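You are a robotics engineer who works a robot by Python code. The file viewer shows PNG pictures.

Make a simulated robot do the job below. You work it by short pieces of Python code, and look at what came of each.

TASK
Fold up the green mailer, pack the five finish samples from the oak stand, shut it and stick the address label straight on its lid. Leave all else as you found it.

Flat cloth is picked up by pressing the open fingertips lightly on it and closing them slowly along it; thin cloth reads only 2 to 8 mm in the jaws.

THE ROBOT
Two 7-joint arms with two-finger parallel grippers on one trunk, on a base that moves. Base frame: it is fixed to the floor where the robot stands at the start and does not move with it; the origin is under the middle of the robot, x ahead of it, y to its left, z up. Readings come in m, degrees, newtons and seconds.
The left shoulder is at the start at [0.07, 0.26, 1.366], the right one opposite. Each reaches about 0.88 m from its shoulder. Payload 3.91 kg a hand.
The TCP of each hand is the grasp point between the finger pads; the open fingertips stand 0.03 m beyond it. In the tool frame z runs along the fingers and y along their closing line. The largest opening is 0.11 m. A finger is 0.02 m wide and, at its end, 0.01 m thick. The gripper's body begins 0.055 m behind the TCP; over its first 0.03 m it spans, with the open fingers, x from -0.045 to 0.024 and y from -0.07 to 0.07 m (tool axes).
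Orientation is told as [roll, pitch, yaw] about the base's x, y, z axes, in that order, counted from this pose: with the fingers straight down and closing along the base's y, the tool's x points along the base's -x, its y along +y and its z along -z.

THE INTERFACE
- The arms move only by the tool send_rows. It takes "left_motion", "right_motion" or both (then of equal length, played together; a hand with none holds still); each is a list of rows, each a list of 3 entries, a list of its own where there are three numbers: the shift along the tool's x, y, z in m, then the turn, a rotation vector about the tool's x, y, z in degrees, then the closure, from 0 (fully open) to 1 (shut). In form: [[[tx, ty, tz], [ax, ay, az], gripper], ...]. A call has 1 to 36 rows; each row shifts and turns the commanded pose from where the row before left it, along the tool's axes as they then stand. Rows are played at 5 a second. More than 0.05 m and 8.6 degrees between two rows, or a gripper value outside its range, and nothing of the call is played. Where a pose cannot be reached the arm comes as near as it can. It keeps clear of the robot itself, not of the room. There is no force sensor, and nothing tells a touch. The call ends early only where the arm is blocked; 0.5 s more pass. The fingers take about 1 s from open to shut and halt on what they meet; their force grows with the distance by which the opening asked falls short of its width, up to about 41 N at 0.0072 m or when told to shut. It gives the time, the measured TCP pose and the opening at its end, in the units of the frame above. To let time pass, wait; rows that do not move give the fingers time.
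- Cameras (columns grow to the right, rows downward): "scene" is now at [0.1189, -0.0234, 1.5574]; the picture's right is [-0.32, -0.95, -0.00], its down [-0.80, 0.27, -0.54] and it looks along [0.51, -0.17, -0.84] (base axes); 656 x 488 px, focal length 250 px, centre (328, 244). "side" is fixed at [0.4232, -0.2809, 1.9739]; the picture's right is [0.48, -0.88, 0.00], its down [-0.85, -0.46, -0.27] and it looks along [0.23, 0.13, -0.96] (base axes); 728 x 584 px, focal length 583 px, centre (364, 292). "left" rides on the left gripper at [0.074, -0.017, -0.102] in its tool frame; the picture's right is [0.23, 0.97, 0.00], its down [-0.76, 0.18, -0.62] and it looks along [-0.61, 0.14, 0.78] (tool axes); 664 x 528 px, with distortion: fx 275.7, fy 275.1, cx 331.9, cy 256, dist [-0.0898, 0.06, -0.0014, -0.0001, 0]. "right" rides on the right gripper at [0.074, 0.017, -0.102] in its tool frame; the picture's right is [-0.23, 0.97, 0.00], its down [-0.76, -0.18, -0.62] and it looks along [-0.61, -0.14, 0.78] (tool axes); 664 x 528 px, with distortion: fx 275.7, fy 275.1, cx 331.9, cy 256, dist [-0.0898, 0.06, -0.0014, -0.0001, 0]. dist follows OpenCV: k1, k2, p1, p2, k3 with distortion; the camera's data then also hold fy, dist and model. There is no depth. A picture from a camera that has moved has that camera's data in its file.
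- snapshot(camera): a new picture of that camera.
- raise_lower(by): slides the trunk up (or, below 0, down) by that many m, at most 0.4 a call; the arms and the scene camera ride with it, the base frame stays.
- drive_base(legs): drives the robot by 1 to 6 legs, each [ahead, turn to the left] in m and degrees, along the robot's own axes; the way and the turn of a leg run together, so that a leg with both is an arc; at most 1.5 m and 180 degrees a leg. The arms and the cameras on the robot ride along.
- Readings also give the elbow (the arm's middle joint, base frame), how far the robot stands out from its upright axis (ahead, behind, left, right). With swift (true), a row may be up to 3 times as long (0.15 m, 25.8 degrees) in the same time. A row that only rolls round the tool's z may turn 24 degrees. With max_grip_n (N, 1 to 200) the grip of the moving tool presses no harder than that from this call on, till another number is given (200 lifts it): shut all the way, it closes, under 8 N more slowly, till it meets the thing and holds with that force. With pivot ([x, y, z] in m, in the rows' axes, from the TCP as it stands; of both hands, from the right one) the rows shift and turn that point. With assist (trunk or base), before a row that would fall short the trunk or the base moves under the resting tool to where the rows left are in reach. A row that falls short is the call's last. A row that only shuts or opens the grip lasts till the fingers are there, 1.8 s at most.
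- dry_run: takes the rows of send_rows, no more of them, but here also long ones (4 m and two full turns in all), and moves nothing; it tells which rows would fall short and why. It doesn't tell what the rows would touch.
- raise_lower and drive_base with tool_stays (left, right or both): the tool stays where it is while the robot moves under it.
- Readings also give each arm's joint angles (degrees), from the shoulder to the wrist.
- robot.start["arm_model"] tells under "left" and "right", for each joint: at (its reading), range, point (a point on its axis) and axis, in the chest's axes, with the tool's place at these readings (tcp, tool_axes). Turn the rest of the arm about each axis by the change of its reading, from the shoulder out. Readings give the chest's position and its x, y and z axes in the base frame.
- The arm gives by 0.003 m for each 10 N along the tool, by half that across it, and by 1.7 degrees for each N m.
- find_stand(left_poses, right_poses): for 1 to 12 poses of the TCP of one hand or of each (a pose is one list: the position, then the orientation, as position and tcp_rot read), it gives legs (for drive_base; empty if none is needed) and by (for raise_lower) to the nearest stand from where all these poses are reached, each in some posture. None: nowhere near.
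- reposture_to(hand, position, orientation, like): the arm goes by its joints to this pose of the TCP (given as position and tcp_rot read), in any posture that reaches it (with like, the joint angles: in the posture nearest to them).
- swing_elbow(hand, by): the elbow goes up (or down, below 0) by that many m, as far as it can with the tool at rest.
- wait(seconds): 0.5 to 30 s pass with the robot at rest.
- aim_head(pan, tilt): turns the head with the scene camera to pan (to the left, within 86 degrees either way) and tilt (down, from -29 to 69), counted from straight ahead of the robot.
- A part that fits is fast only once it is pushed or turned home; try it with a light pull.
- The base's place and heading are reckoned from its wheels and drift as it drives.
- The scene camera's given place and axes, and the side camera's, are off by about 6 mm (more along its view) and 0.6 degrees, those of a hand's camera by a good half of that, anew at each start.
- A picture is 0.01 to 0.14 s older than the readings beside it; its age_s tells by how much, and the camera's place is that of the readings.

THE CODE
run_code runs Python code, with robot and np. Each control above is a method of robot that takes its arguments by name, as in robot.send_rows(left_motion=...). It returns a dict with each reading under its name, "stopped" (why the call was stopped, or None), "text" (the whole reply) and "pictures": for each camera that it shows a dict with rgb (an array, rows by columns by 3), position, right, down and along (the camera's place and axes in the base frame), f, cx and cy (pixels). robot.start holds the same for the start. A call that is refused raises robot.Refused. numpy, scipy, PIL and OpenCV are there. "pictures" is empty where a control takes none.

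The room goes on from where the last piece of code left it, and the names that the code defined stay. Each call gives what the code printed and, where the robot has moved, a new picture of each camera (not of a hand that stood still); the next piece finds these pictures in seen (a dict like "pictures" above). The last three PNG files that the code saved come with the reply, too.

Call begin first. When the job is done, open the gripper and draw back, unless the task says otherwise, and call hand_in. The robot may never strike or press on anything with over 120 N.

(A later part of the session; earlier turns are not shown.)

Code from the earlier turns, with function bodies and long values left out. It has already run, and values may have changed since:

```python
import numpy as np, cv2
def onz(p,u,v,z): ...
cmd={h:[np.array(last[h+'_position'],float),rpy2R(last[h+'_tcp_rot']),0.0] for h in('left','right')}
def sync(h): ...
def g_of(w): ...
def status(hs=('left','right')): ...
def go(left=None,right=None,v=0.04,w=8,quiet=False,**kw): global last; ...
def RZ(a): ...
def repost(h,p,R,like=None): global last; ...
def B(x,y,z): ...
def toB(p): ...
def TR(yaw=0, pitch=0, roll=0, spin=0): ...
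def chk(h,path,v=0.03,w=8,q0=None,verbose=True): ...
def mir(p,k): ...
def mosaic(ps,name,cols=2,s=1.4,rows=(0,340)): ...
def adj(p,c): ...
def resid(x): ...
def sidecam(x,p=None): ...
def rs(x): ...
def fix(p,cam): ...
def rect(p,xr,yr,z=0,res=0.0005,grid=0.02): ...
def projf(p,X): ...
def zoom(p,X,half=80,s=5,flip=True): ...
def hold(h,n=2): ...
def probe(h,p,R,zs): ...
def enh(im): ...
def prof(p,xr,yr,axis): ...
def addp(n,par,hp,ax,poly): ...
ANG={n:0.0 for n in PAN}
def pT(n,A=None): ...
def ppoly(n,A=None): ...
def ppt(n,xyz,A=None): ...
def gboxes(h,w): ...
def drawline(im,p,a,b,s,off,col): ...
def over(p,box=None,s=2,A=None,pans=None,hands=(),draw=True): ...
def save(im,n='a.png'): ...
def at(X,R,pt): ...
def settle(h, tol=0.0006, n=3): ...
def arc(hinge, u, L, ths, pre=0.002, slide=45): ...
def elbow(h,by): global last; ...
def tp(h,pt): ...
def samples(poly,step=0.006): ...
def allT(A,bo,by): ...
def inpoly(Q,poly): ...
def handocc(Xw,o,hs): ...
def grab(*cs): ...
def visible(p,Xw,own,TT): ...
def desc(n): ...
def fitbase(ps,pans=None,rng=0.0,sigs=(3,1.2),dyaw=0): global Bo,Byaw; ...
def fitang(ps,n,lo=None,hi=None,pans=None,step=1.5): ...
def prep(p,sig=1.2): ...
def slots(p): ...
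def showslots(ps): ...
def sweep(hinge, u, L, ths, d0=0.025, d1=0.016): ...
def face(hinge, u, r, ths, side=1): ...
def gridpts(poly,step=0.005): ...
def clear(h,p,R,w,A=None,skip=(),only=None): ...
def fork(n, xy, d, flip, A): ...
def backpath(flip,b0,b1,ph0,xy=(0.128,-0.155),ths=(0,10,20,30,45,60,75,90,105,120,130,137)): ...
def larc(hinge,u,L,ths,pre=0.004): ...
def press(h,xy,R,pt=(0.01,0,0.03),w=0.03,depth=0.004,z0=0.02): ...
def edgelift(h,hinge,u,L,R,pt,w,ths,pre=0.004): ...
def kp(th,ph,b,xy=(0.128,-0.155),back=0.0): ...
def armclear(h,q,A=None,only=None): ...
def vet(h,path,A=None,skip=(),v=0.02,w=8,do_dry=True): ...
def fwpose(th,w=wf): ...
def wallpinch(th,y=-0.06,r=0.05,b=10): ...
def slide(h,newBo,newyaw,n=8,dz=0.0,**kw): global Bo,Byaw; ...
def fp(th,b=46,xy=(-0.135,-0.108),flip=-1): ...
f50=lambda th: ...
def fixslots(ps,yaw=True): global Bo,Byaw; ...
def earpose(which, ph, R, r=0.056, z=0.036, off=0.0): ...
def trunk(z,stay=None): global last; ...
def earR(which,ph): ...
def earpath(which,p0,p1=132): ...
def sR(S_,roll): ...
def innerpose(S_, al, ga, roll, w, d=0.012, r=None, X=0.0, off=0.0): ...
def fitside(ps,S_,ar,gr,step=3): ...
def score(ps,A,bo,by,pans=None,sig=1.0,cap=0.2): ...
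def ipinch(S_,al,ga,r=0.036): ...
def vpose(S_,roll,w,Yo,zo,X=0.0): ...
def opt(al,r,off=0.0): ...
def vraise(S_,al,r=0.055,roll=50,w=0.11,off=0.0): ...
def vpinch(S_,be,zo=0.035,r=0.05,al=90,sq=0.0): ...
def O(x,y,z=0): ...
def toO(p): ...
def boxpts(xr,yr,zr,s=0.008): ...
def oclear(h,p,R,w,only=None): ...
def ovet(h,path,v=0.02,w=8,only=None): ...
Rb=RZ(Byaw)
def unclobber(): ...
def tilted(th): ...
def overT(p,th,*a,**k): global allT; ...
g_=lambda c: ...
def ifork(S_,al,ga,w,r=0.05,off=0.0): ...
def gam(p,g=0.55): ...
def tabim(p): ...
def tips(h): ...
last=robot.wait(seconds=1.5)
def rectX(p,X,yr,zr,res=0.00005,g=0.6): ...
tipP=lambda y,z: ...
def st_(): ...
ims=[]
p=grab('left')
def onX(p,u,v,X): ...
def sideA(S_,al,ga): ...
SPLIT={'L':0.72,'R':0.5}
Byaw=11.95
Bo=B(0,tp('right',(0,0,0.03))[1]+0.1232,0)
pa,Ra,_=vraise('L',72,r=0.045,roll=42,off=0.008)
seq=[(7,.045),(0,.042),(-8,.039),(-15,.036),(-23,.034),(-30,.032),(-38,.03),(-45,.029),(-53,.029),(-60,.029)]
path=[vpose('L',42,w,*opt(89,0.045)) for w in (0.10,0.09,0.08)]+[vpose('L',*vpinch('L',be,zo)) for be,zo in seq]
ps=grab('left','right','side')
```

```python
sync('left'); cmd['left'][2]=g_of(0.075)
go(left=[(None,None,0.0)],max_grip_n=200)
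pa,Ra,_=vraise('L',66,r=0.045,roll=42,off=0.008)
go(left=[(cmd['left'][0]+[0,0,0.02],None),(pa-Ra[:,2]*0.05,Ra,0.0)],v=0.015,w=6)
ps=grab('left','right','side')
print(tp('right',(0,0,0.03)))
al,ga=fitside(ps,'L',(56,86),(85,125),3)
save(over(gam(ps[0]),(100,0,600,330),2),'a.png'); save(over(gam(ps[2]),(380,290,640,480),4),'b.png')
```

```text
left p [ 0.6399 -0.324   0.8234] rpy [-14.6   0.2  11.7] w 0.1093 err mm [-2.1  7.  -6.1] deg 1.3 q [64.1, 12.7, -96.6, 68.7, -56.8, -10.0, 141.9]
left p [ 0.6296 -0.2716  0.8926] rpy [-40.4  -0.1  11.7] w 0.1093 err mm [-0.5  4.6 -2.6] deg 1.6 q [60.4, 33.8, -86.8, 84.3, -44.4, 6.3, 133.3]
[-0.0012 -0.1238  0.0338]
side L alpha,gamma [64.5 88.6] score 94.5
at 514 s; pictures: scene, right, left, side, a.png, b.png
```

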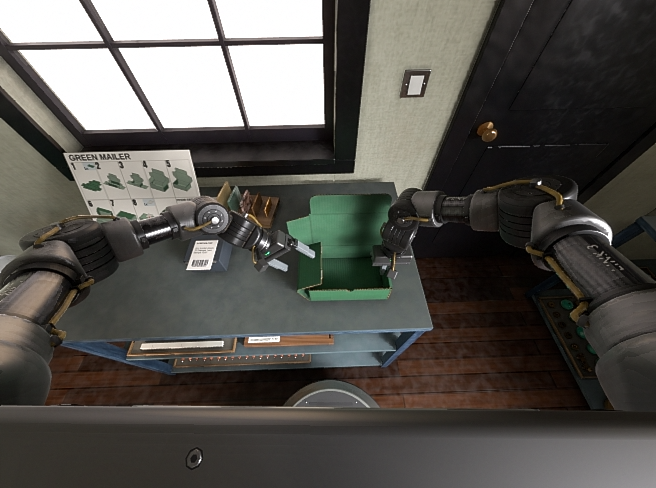

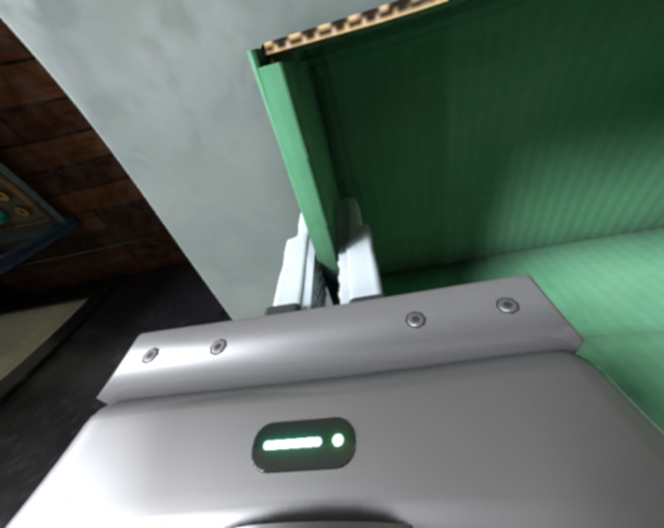

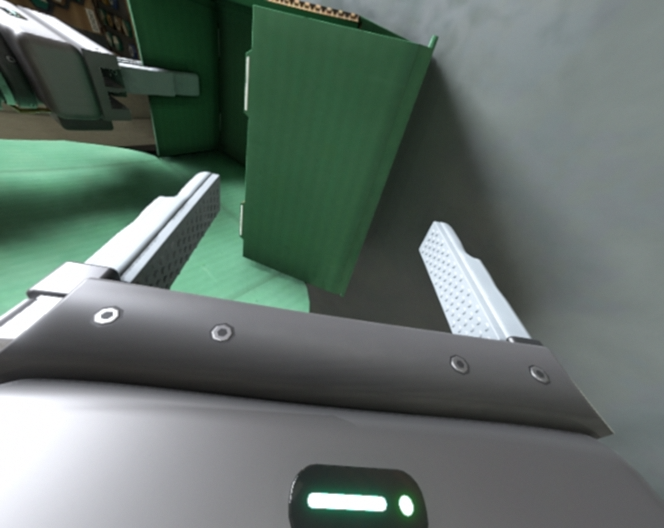

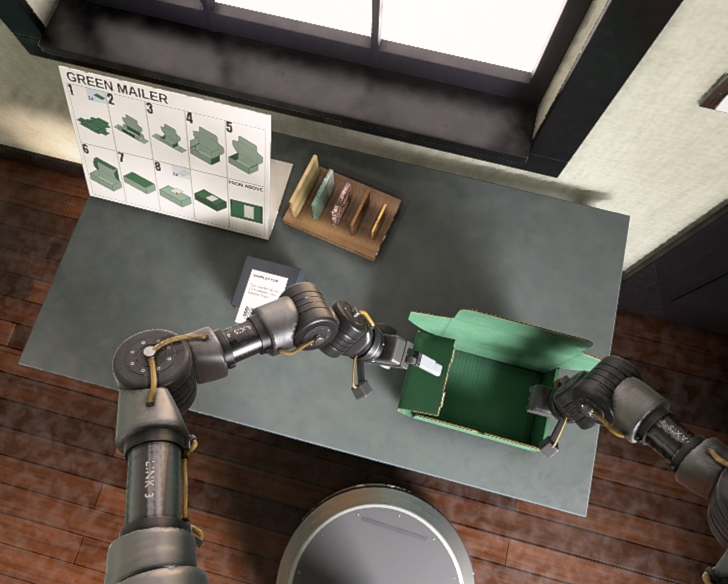

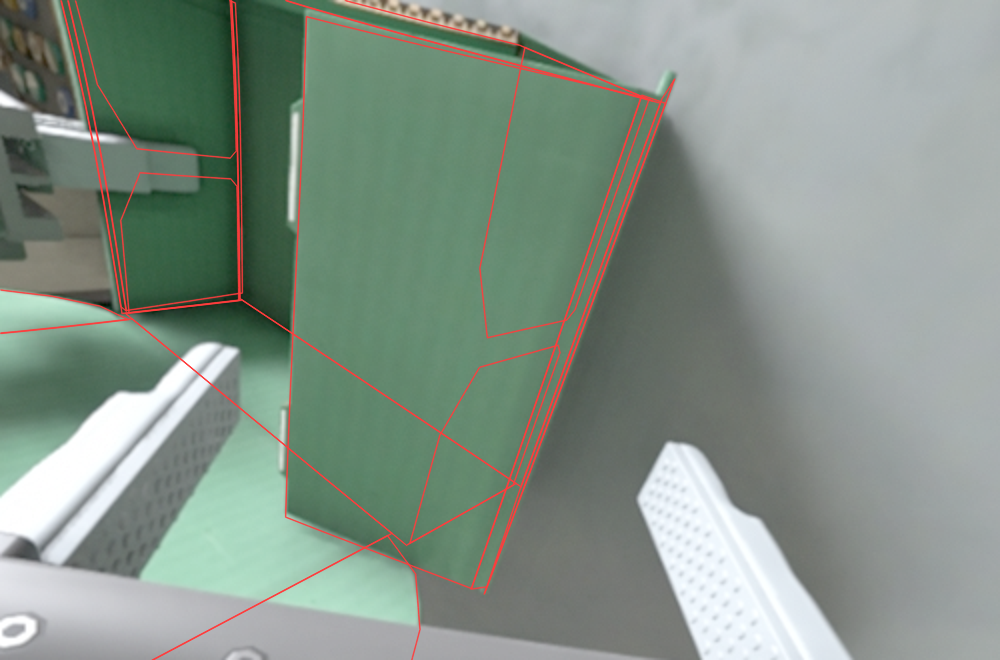

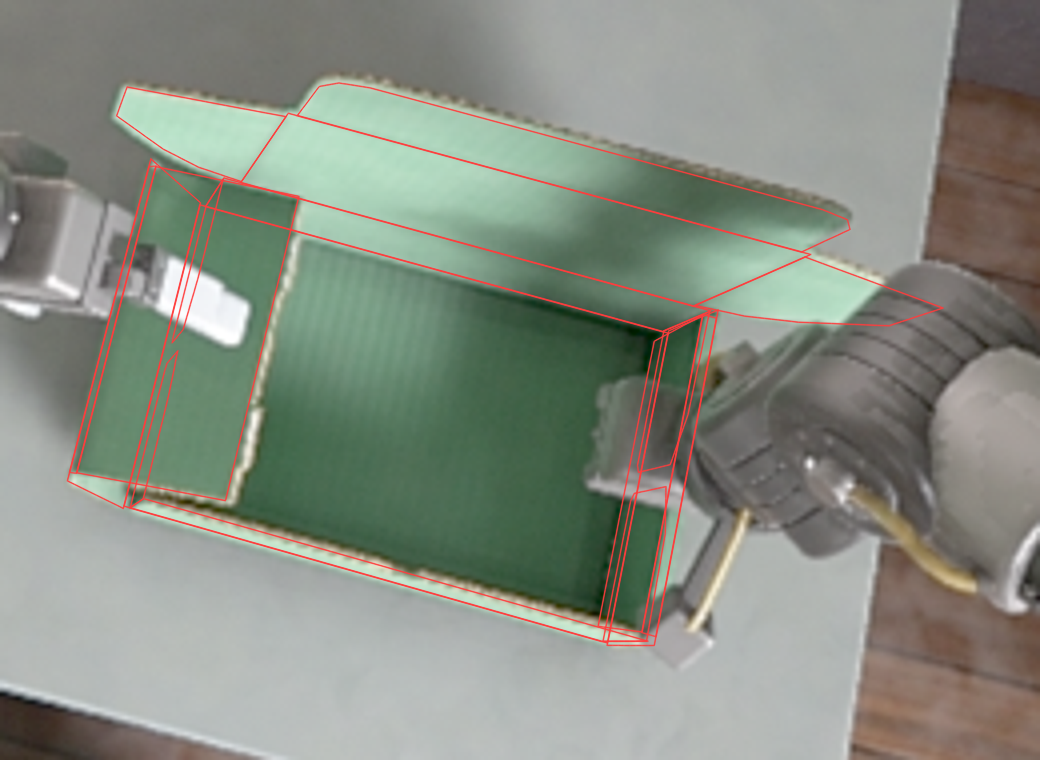

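```python
sync('left')
Rv2=TR(yaw=-35,pitch=52); pv2=B(-0.175,0.15,0.135)-Rv2@np.array([0.074,-0.017,-0.102])
L=[(B(-0.03,0.2,0.19),TR(roll=-25,pitch=10),1.0),(pv2+[0,0,0.04],TR(yaw=-35,pitch=33),1.0),(pv2,Rv2)]
ok=vet('left',L)
if ok:
    go(left=L,v=0.03); pE=grab('left')
    save(rectX(pE,-0.078,(0.125,0.175),(0.058,0.093)),'a.png')
```

```text
left n 13 ik 0.0 [  49.   28. -108.  110.   21.  -55.   61.] clear (-4.9, 'iL', 'tip+', 12) arm (105, 'dL', 'j6', 0)
every row is in reach
left p [ 0.5836 -0.361   0.8882] rpy [ -0.2 -51.9 -22.7] w 0.0 err mm [-1.   0.5 -2.6] deg 0.2 q [53.5, 26.7, -114.3, 109.7, 23.9, -55.7, 65.6]
at 518 s; pictures: scene, left, side, a.png
```

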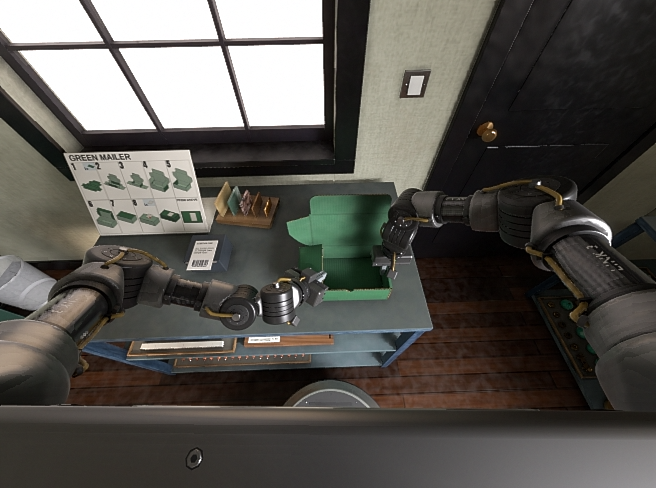

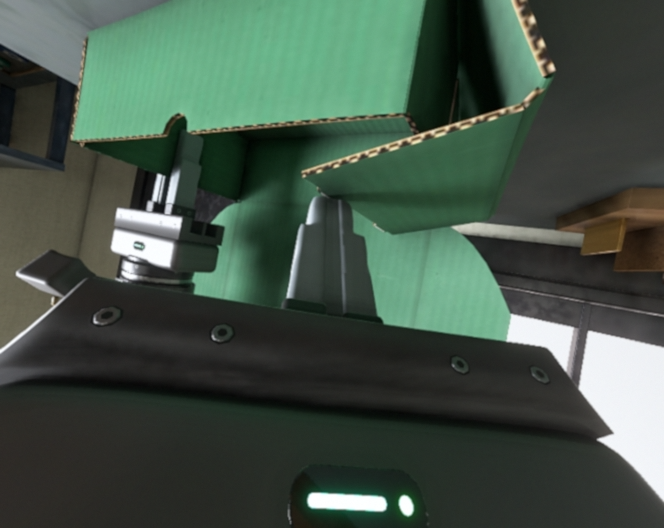

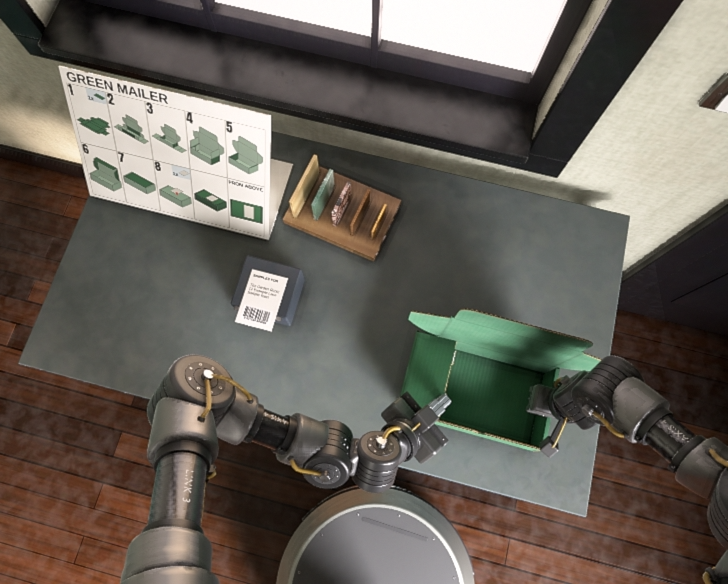

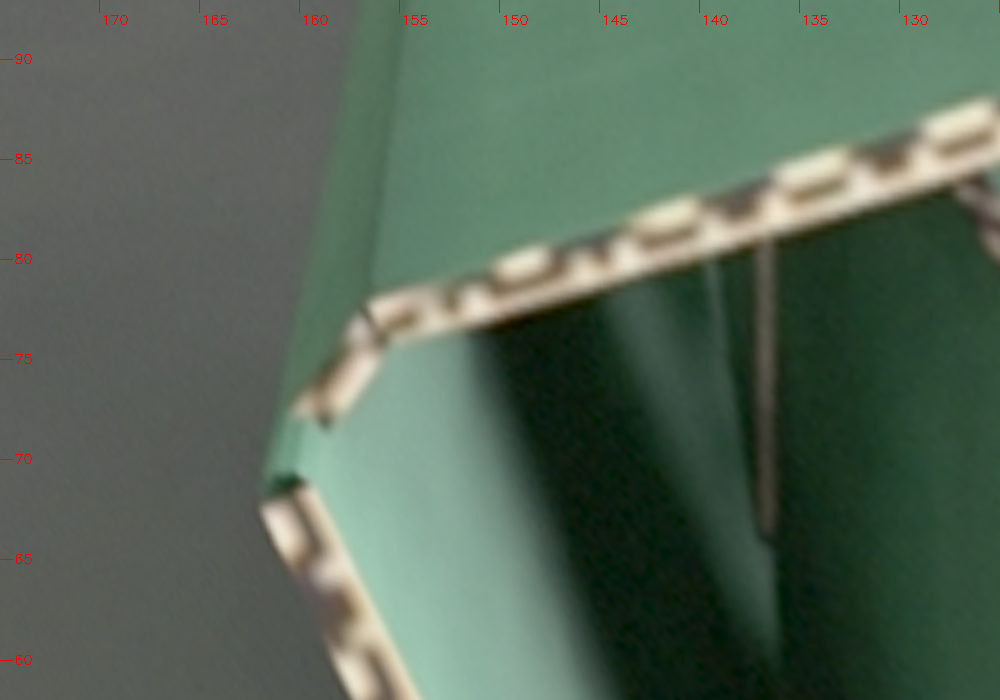

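```python
pa,Ra,_=vraise('L',64,r=0.05,roll=46,off=0.010)
L=[(pv2+Rb@[-0.01,0.01,0.05],TR(yaw=-35,pitch=33),1.0),(B(-0.03,0.21,0.19),TR(roll=-25,pitch=10),1.0),(pa-Ra[:,2]*0.07+[0,0,0.01],Ra,0.0)]
go(left=L,v=0.03); sync('left'); cmd['left'][2]=0.0
go(left=[(pa-Ra[:,2]*0.035,Ra,0.0),(pa,Ra,0.0)],v=0.02)
go(left=[vraise('L',a,r=0.05,roll=46) for a in (64,70,76,82,87,91)],v=0.006); tips('left')
ps=grab('left','right','side'); ANG.update(sideA('L',90,88))
save(over(gam(ps[0]),(100,0,600,330),2),'a.png')
def stepL(r_,w,Yo,z,tol=0.004):
    go(left=[vpose('L',r_,w,Yo,z)],v=0.003,w=2.5,quiet=True); ww=last['left_gripper_width']
    o=tp('left',(0,ww/2,0.03)); i=tp('left',(0,-ww/2,0.03)); print('roll %.0f w %.4f/%.4f'%(r_,w,ww),'outer',o[1:],'inner',i[1:]); return ww-w<tol
for w in (0.103,0.096,0.089,0.082):
    if not stepL(44,w,0.1265,0.049): break
```

```text
left p [ 0.6244 -0.2491  0.9185] rpy [-46.5   0.   12.4] w 0.1098 err mm [-0.2  1.3 -2.1] deg 0.7 q [54.3, 38.1, -73.6, 86.0, -50.2, 9.2, 128.4]
left p [ 0.635  -0.2997  0.8612] rpy [-45.8  -0.   12. ] w 0.1098 err mm [-0.  -0.  -0.8] deg 0.2 q [51.7, 29.1, -77.6, 76.0, -45.3, 7.6, 124.2]
left p [ 0.6406 -0.3284  0.8717] rpy [-45.7   0.   12. ] w 0.1099 err mm [-1.   2.3 -0.3] deg 0.3 q [52.1, 26.2, -76.9, 76.9, -45.9, 4.4, 126.7]
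w 0.1099 outer [-0.0005  0.1294  0.0511] inner [-0.0004  0.0526  0.1298]
roll 44 w 0.1030/0.1029 outer [0.1273 0.0488] inner [0.0529 0.1199]
roll 44 w 0.0960/0.0962 outer [0.1284 0.0488] inner [0.0587 0.1151]
roll 44 w 0.0890/0.0892 outer [0.1277 0.0491] inner [0.063  0.1105]
roll 44 w 0.0820/0.0826 outer [0.1271 0.0496] inner [0.0671 0.1064]
at 527 s; pictures: scene, left, side, a.png
```

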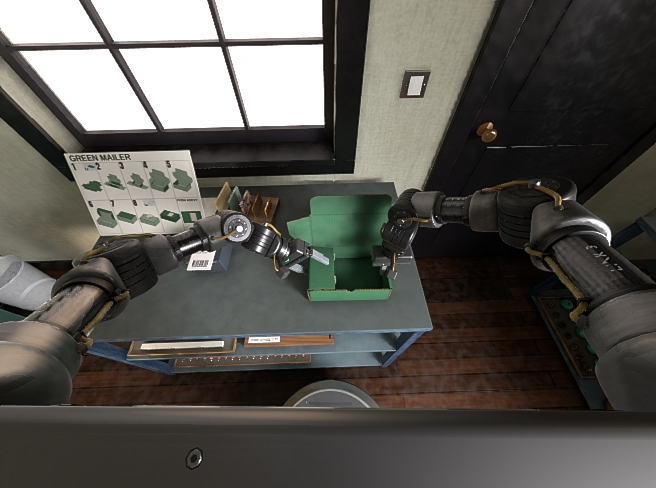

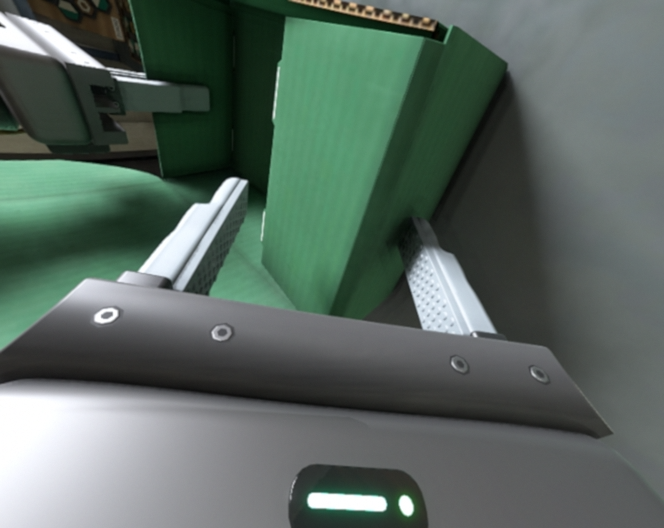

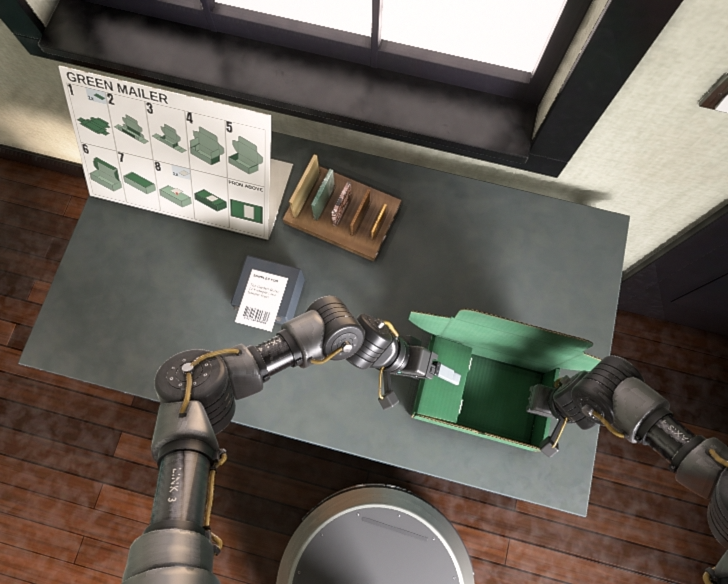

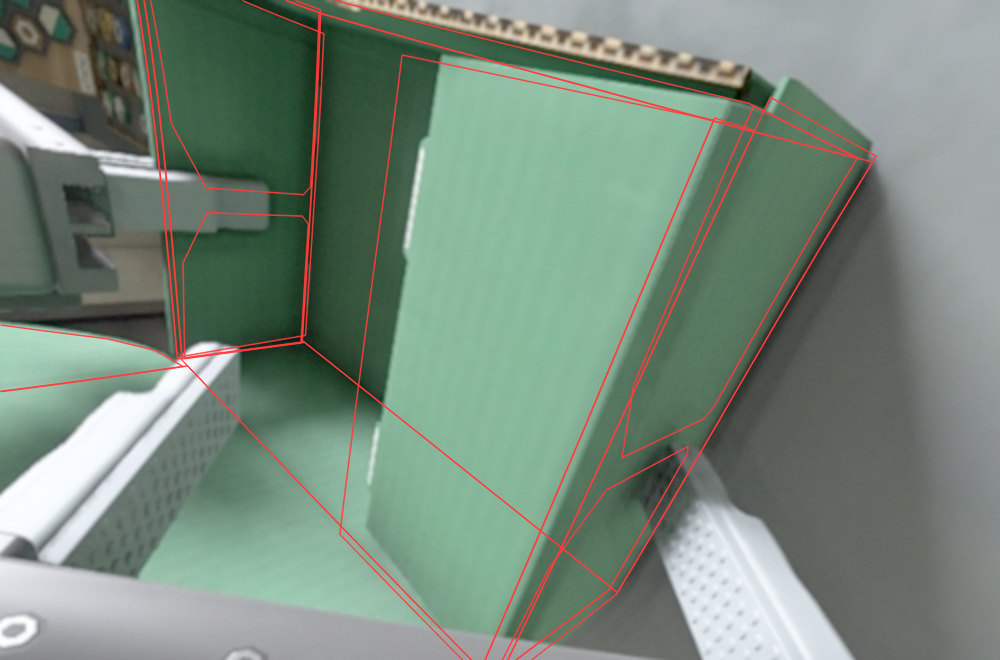

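```python
ims=[]
for Yo in (0.1245,0.1225):
    stepL(44,0.082,Yo,0.049); print('right',tp('right',(0,0,0.03))); p=grab('left'); ims.append(over(gam(p),(380,0,520,100),5,draw=False))
save(np.hstack(ims),'a.png')
```

```text
roll 44 w 0.0820/0.0826 outer [0.1255 0.0477] inner [0.0653 0.1042]
right [-0.0023 -0.123   0.0338]
roll 44 w 0.0820/0.0826 outer [0.1238 0.0486] inner [0.0635 0.105 ]
right [-0.0013 -0.1251  0.0344]
at 529 s; pictures: scene, left, side, a.png
```

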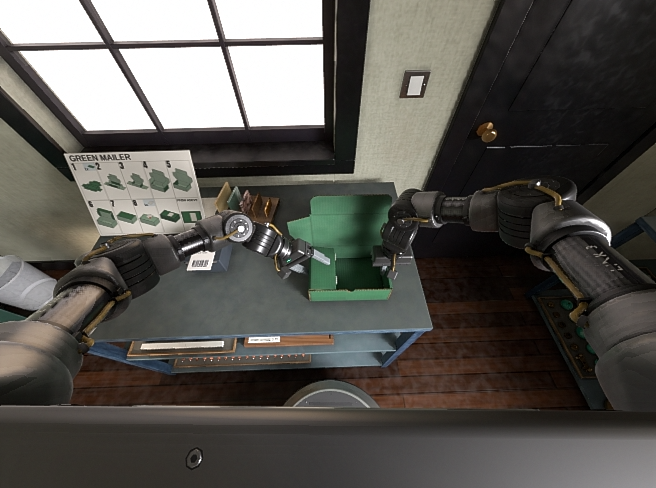

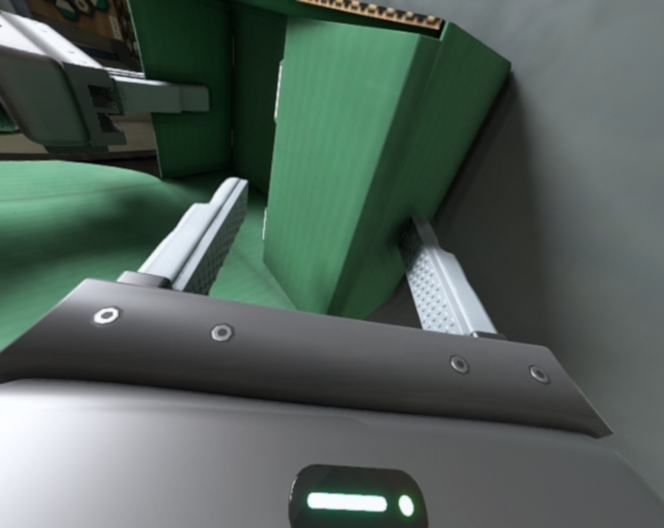

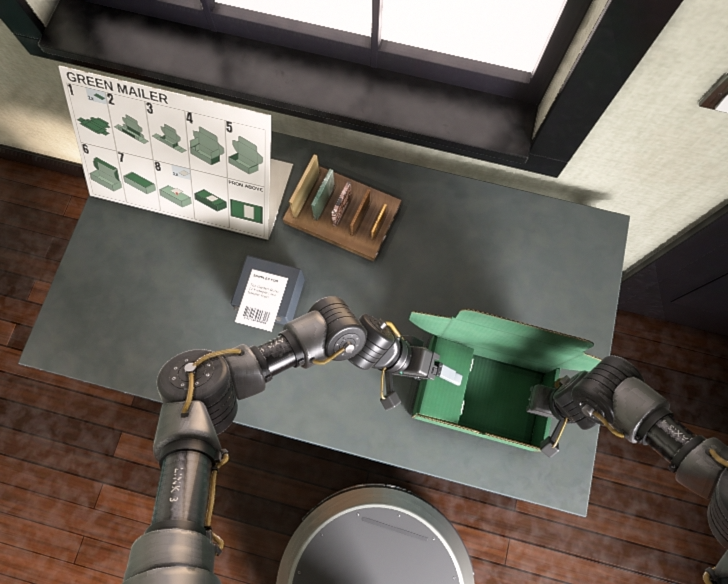

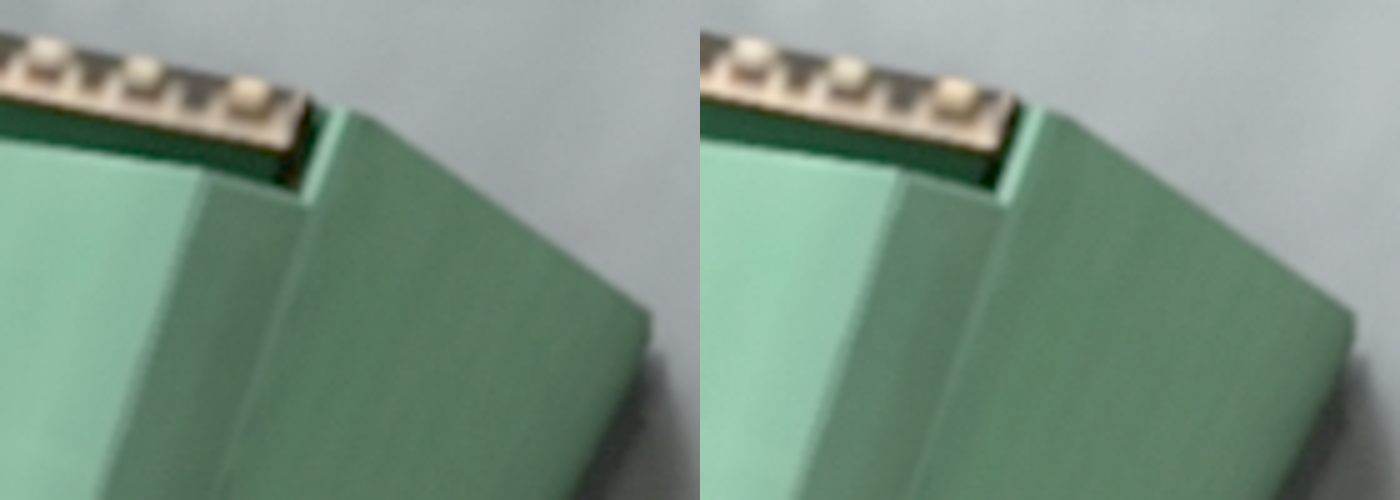

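```python
ok=True
for r_,w,z in [(40,0.078,0.046),(37,0.074,0.043)]:
    ok=ok and stepL(r_,w,0.1235,z)
for be,zo in [(-4,.041),(-12,.038),(-20,.035),(-28,.033),(-36,.031),(-43,.03),(-50,.029),(-57,.029),(-63,.029)]:
    if not ok: break
    r_,w,Yo,z=vpinch('L',be,zo); ok=stepL(r_,w,0.124,z)
ANG.update(sideA('L',90,153)); status()
p=grab('left'); save(over(gam(p),(200,0,500,330),3,draw=False),'a.png')
```

```text
roll 40 w 0.0780/0.0777 outer [0.1252 0.0466] inner [0.0653 0.0961]
roll 37 w 0.0740/0.0742 outer [0.1245 0.0422] inner [0.0651 0.0866]
roll 36 w 0.0700/0.0701 outer [0.1234 0.0409] inner [0.0663 0.0815]
roll 33 w 0.0671/0.0676 outer [0.1251 0.0374] inner [0.0681 0.0738]
roll 30 w 0.0636/0.0630 outer [0.1259 0.0348] inner [0.0712 0.066 ]
roll 27 w 0.0590/0.0577 outer [0.1243 0.0335] inner [0.0729 0.0597]
roll 25 w 0.0540/0.0526 outer [0.1247 0.0309] inner [0.0767 0.0524]
roll 22 w 0.0489/0.0486 outer [0.1234 0.0319] inner [0.0782 0.0497]
roll 19 w 0.0436/0.0419 outer [0.1232 0.0288] inner [0.0836 0.0425]
roll 16 w 0.0377/0.0371 outer [0.1247 0.0296] inner [0.089  0.0394]
roll 12 w 0.0326/0.0313 outer [0.125  0.0283] inner [0.0943 0.0348]
left p [ 0.6397 -0.3251  0.8212] rpy [-12.    0.1  11.8] w 0.0313 err mm [-0.9  1.2 -0.9] deg 0.5 q [60.6, 11.2, -88.7, 65.8, -63.3, -16.2, 138.4]
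right p [ 0.6883 -0.5613  0.8253] rpy [-0.1  0.2 12.1] w 0.0089 err mm [-1.6 -2.2 -3. ] deg 0.3 q [72.5, 17.0, -112.3, 73.1, -59.3, -8.3, 145.6]
at 540 s; pictures: scene, left, side, a.png
```

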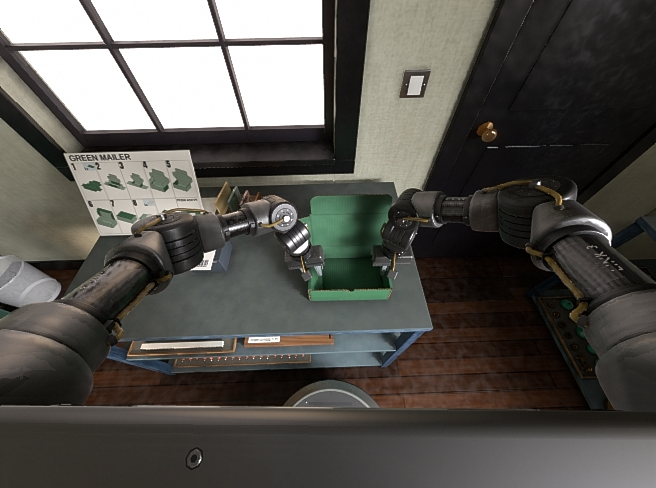

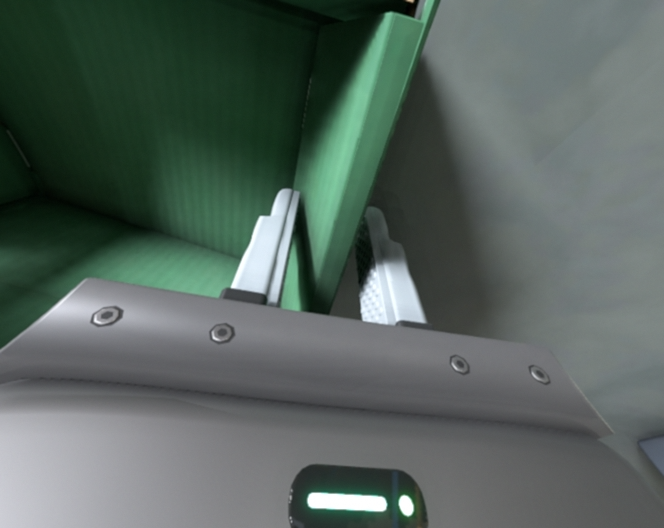

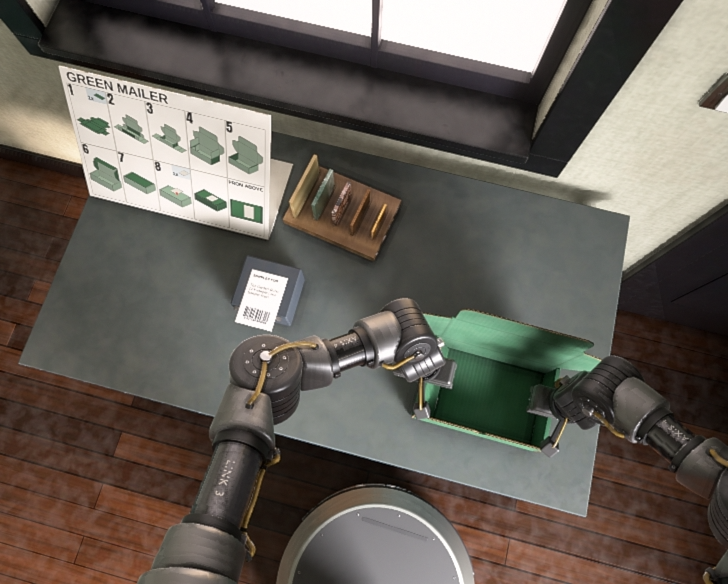

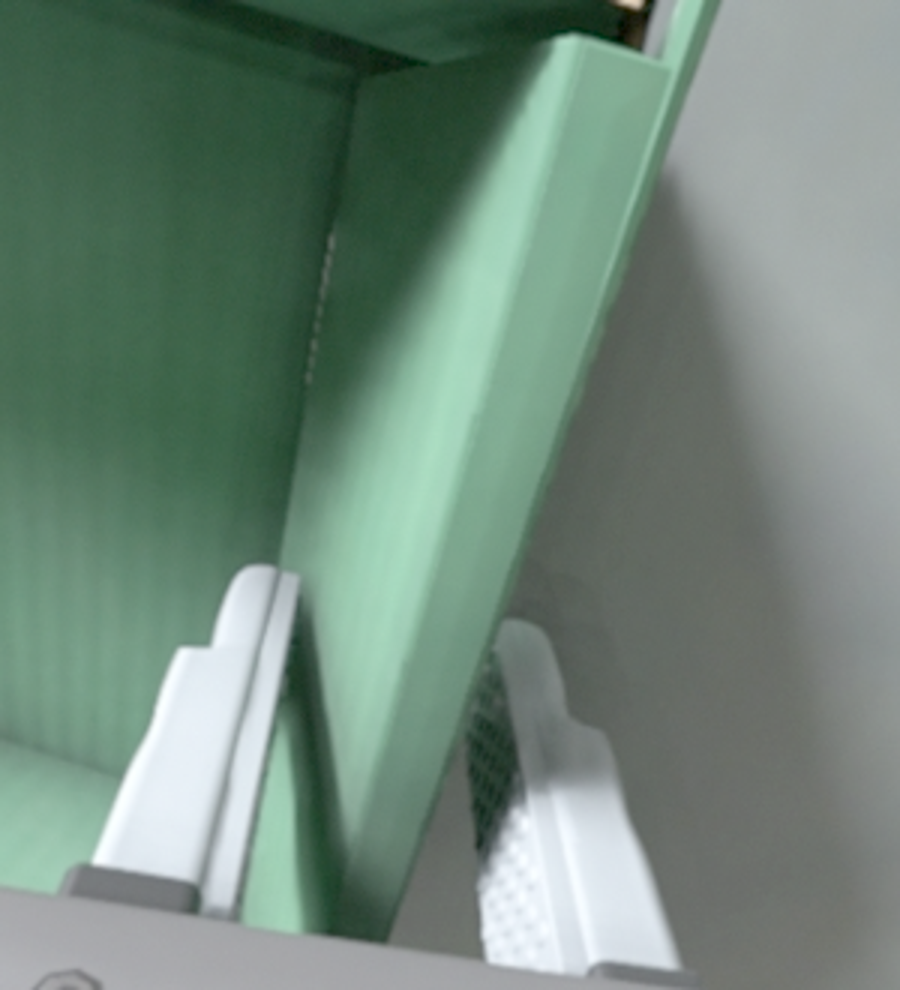

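```python
ok=True
for r_,w,z in [(9,0.027,0.0295),(7,0.023,0.030),(5,0.019,0.031),(3,0.015,0.0315),(1.5,0.011,0.032)]:
    ok=stepL(r_,w,0.1245,z,tol=0.0035)
    if not ok: break
status(); p=grab('left'); save(over(gam(p),(200,0,500,330),3,draw=False),'a.png')
```

```text
roll 9 w 0.0270/0.0268 outer [0.1243 0.0301] inner [0.0978 0.0342]
roll 7 w 0.0230/0.0224 outer [0.1255 0.0289] inner [0.1032 0.0315]
roll 5 w 0.0190/0.0209 outer [0.1268 0.0301] inner [0.106  0.0319]
roll 3 w 0.0150/0.0186 outer [0.1247 0.0316] inner [0.1062 0.0327]
left p [ 0.6392 -0.3239  0.8224] rpy [-3.3  0.1 12.1] w 0.0186 err mm [-0.6 -1.6  0.2] deg 0.4 q [62.4, 6.2, -91.1, 61.3, -69.7, -19.7, 142.6]
right p [ 0.6884 -0.5604  0.8233] rpy [ 0.2  0.1 12.3] w 0.0089 err mm [-1.5 -1.3 -5. ] deg 0.4 q [72.5, 17.0, -112.3, 73.1, -59.1, -8.3, 145.5]
at 543 s; pictures: scene, left, side, a.png
```

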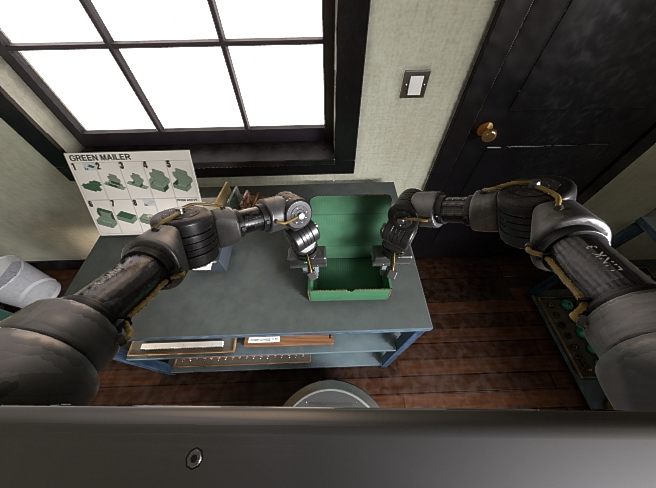

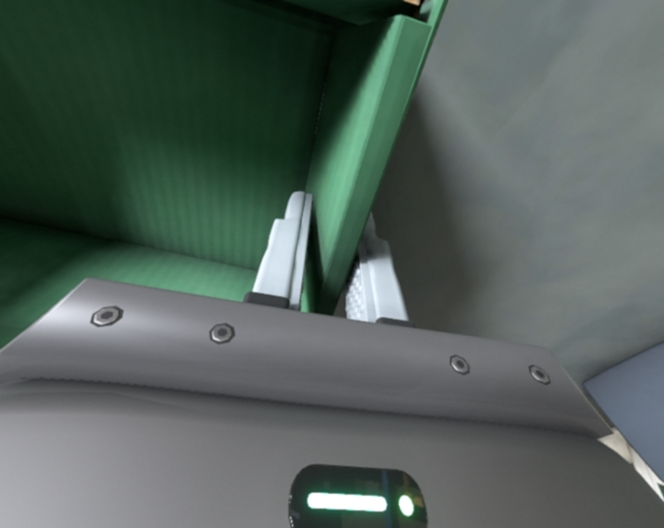

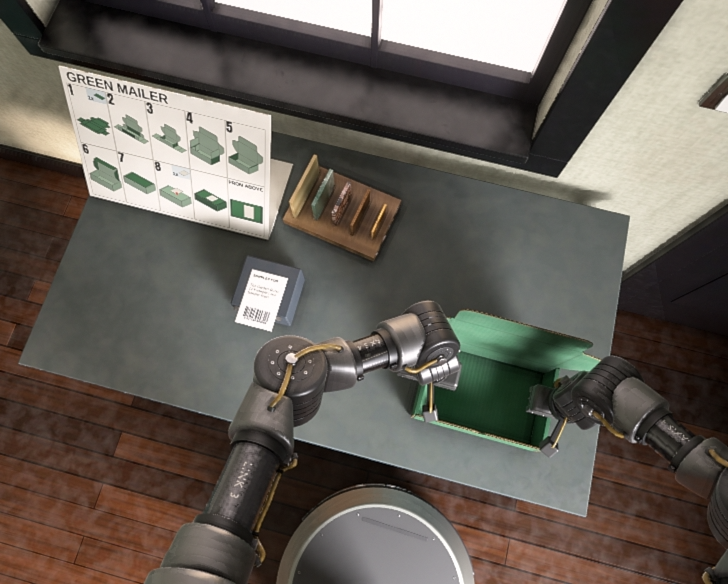

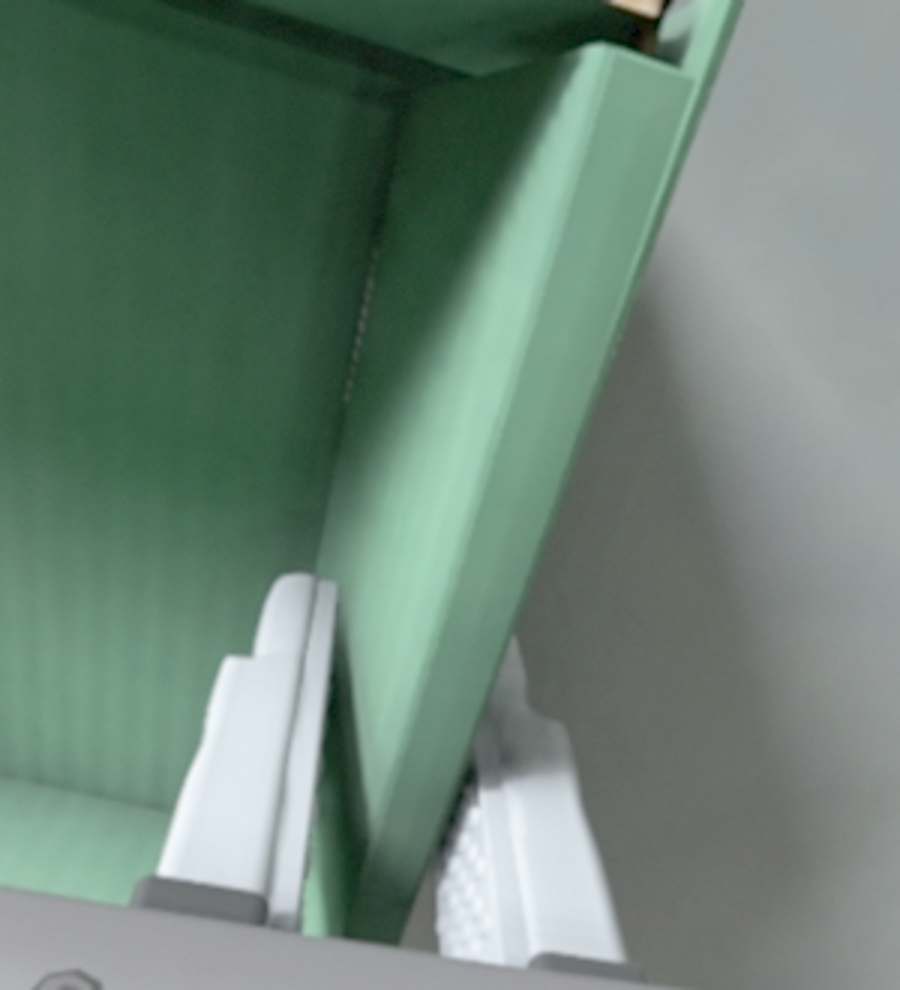

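```python
for r_,w,wc,z in [(3,0.016,0.011,0.0325),(3,0.013,0.0,0.0332)]:
    p,R,_=vpose('L',r_,w,0.1245,z); go(left=[(p,R,g_of(wc))],v=0.003,w=2,quiet=True); tips('left')
    if last['left_gripper_width']<0.0125: break
status(); p=grab('left'); save(over(gam(p),(200,0,500,330),3,draw=False),'a.png')
```

```text
w 0.0143 outer [-0.0006  0.1243  0.0318] inner [-0.0005  0.11    0.0325]
w 0.0092 outer [0.0002 0.1239 0.0326] inner [0.0001 0.1147 0.0328]
left p [ 0.6397 -0.3208  0.823 ] rpy [-1.6  0.1 11.9] w 0.0092 err mm [ 0.1  0.5 -0.8] deg 1.4 q [62.9, 5.2, -91.6, 60.2, -71.2, -20.2, 143.1]
right p [ 0.6887 -0.5614  0.826 ] rpy [-0.1  0.2 12.3] w 0.0089 err mm [-1.2 -2.3 -2.3] deg 0.4 q [72.6, 17.0, -112.3, 73.2, -59.4, -8.3, 145.7]
at 545 s; pictures: scene, left, side, a.png
```

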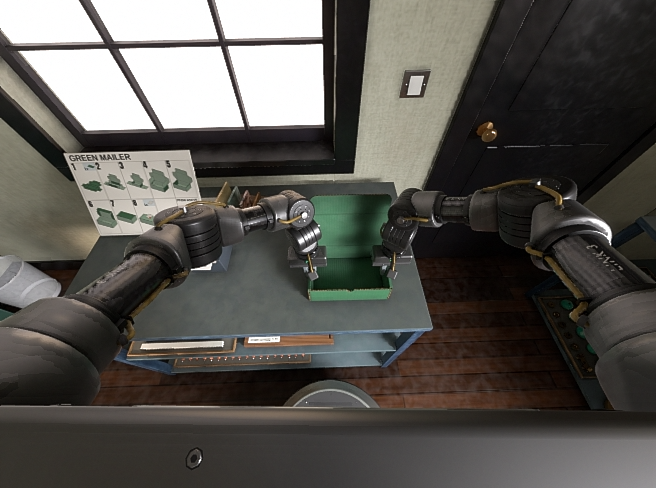

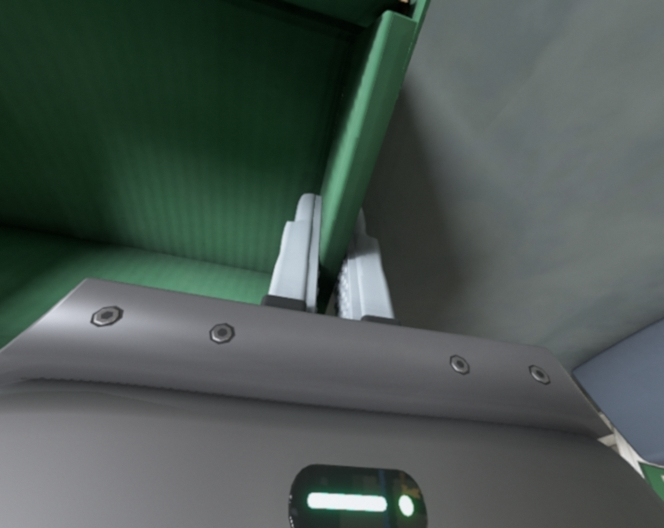

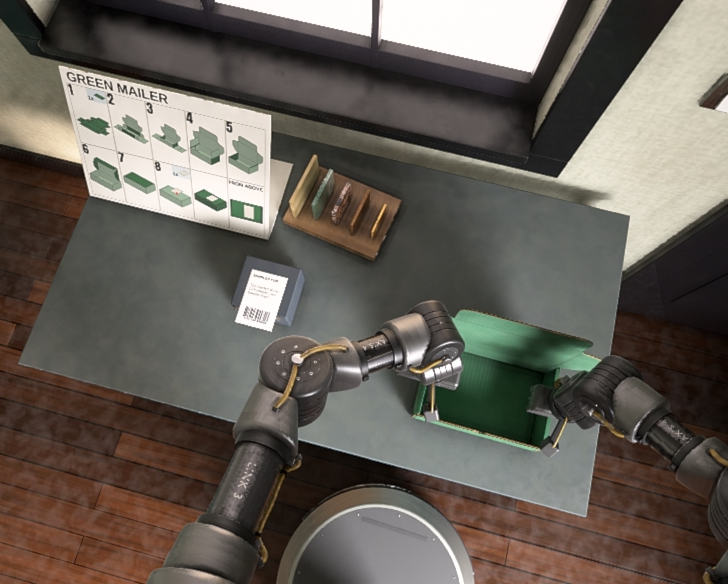

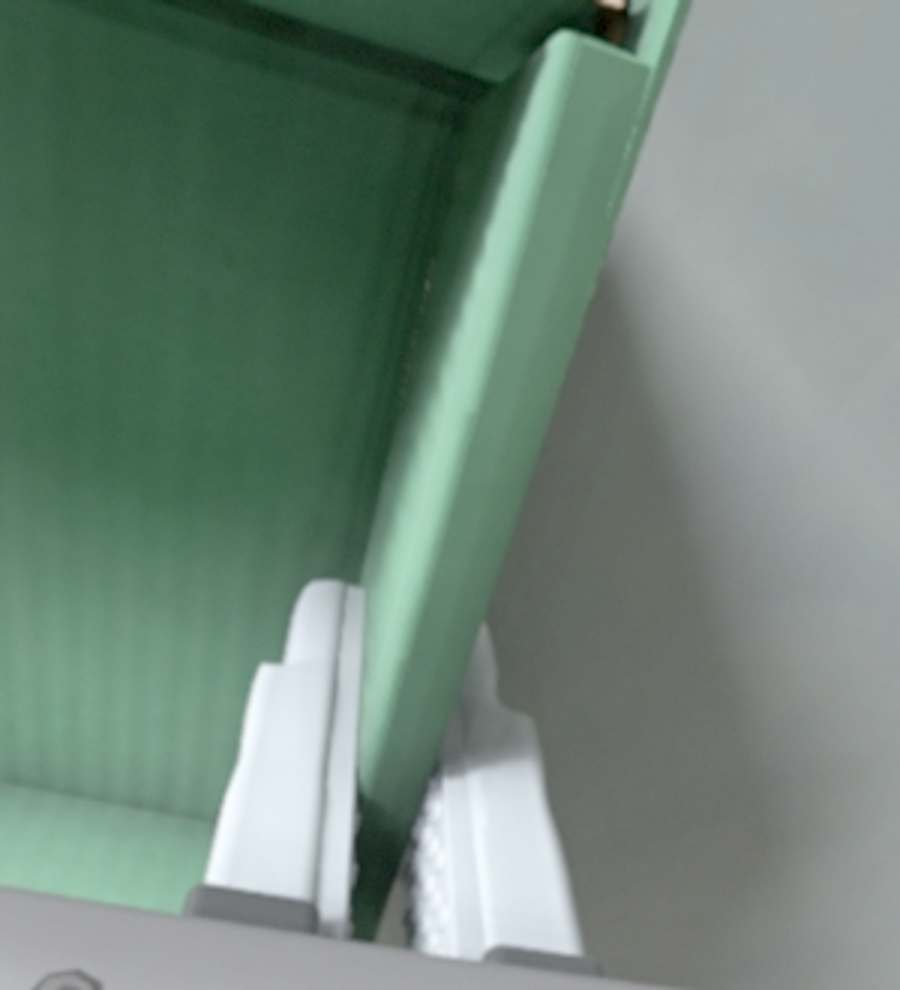

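```python
p,R,_=vpose('L',-0.3,0.0088,0.1245,0.032); go(left=[(p,R,1.0)],v=0.002,w=1,quiet=True); tips('left')
last=robot.wait(seconds=1.0)
ims=[]
for w in (None,0.013,0.02,0.04):
    if w: go(left=[(None,None,g_of(w))],quiet=True)
    tips('left'); p=grab('left'); ims.append(over(gam(p),(260,0,460,300),2,draw=False))
status(); save(np.hstack(ims),'a.png')
```

```text
w 0.0083 outer [-0.0001  0.1248  0.033 ] inner [-0.0001  0.1165  0.033 ]
w 0.0083 outer [0.0001 0.1249 0.033 ] inner [0.0001 0.1166 0.033 ]
w 0.0133 outer [-0.0009  0.1272  0.0322] inner [-0.0009  0.1139  0.032 ]
w 0.0204 outer [-0.0007  0.1306  0.0321] inner [-0.0006  0.1102  0.0319]
w 0.0407 outer [-0.0005  0.1406  0.032 ] inner [-0.0005  0.0999  0.0314]
left p [ 0.6392 -0.3212  0.822 ] rpy [ 0.8  0.2 12. ] w 0.0407 err mm [-0.3 -0.2 -0.3] deg 0.5 q [63.1, 3.2, -92.4, 57.7, -72.5, -20.7, 143.4]
right p [ 0.6883 -0.5598  0.8247] rpy [ 0.2  0.2 12.2] w 0.0089 err mm [-1.6 -0.7 -3.6] deg 0.4 q [72.5, 17.0, -112.3, 73.1, -59.2, -8.2, 145.5]
at 549 s; pictures: scene, left, side, a.png
```

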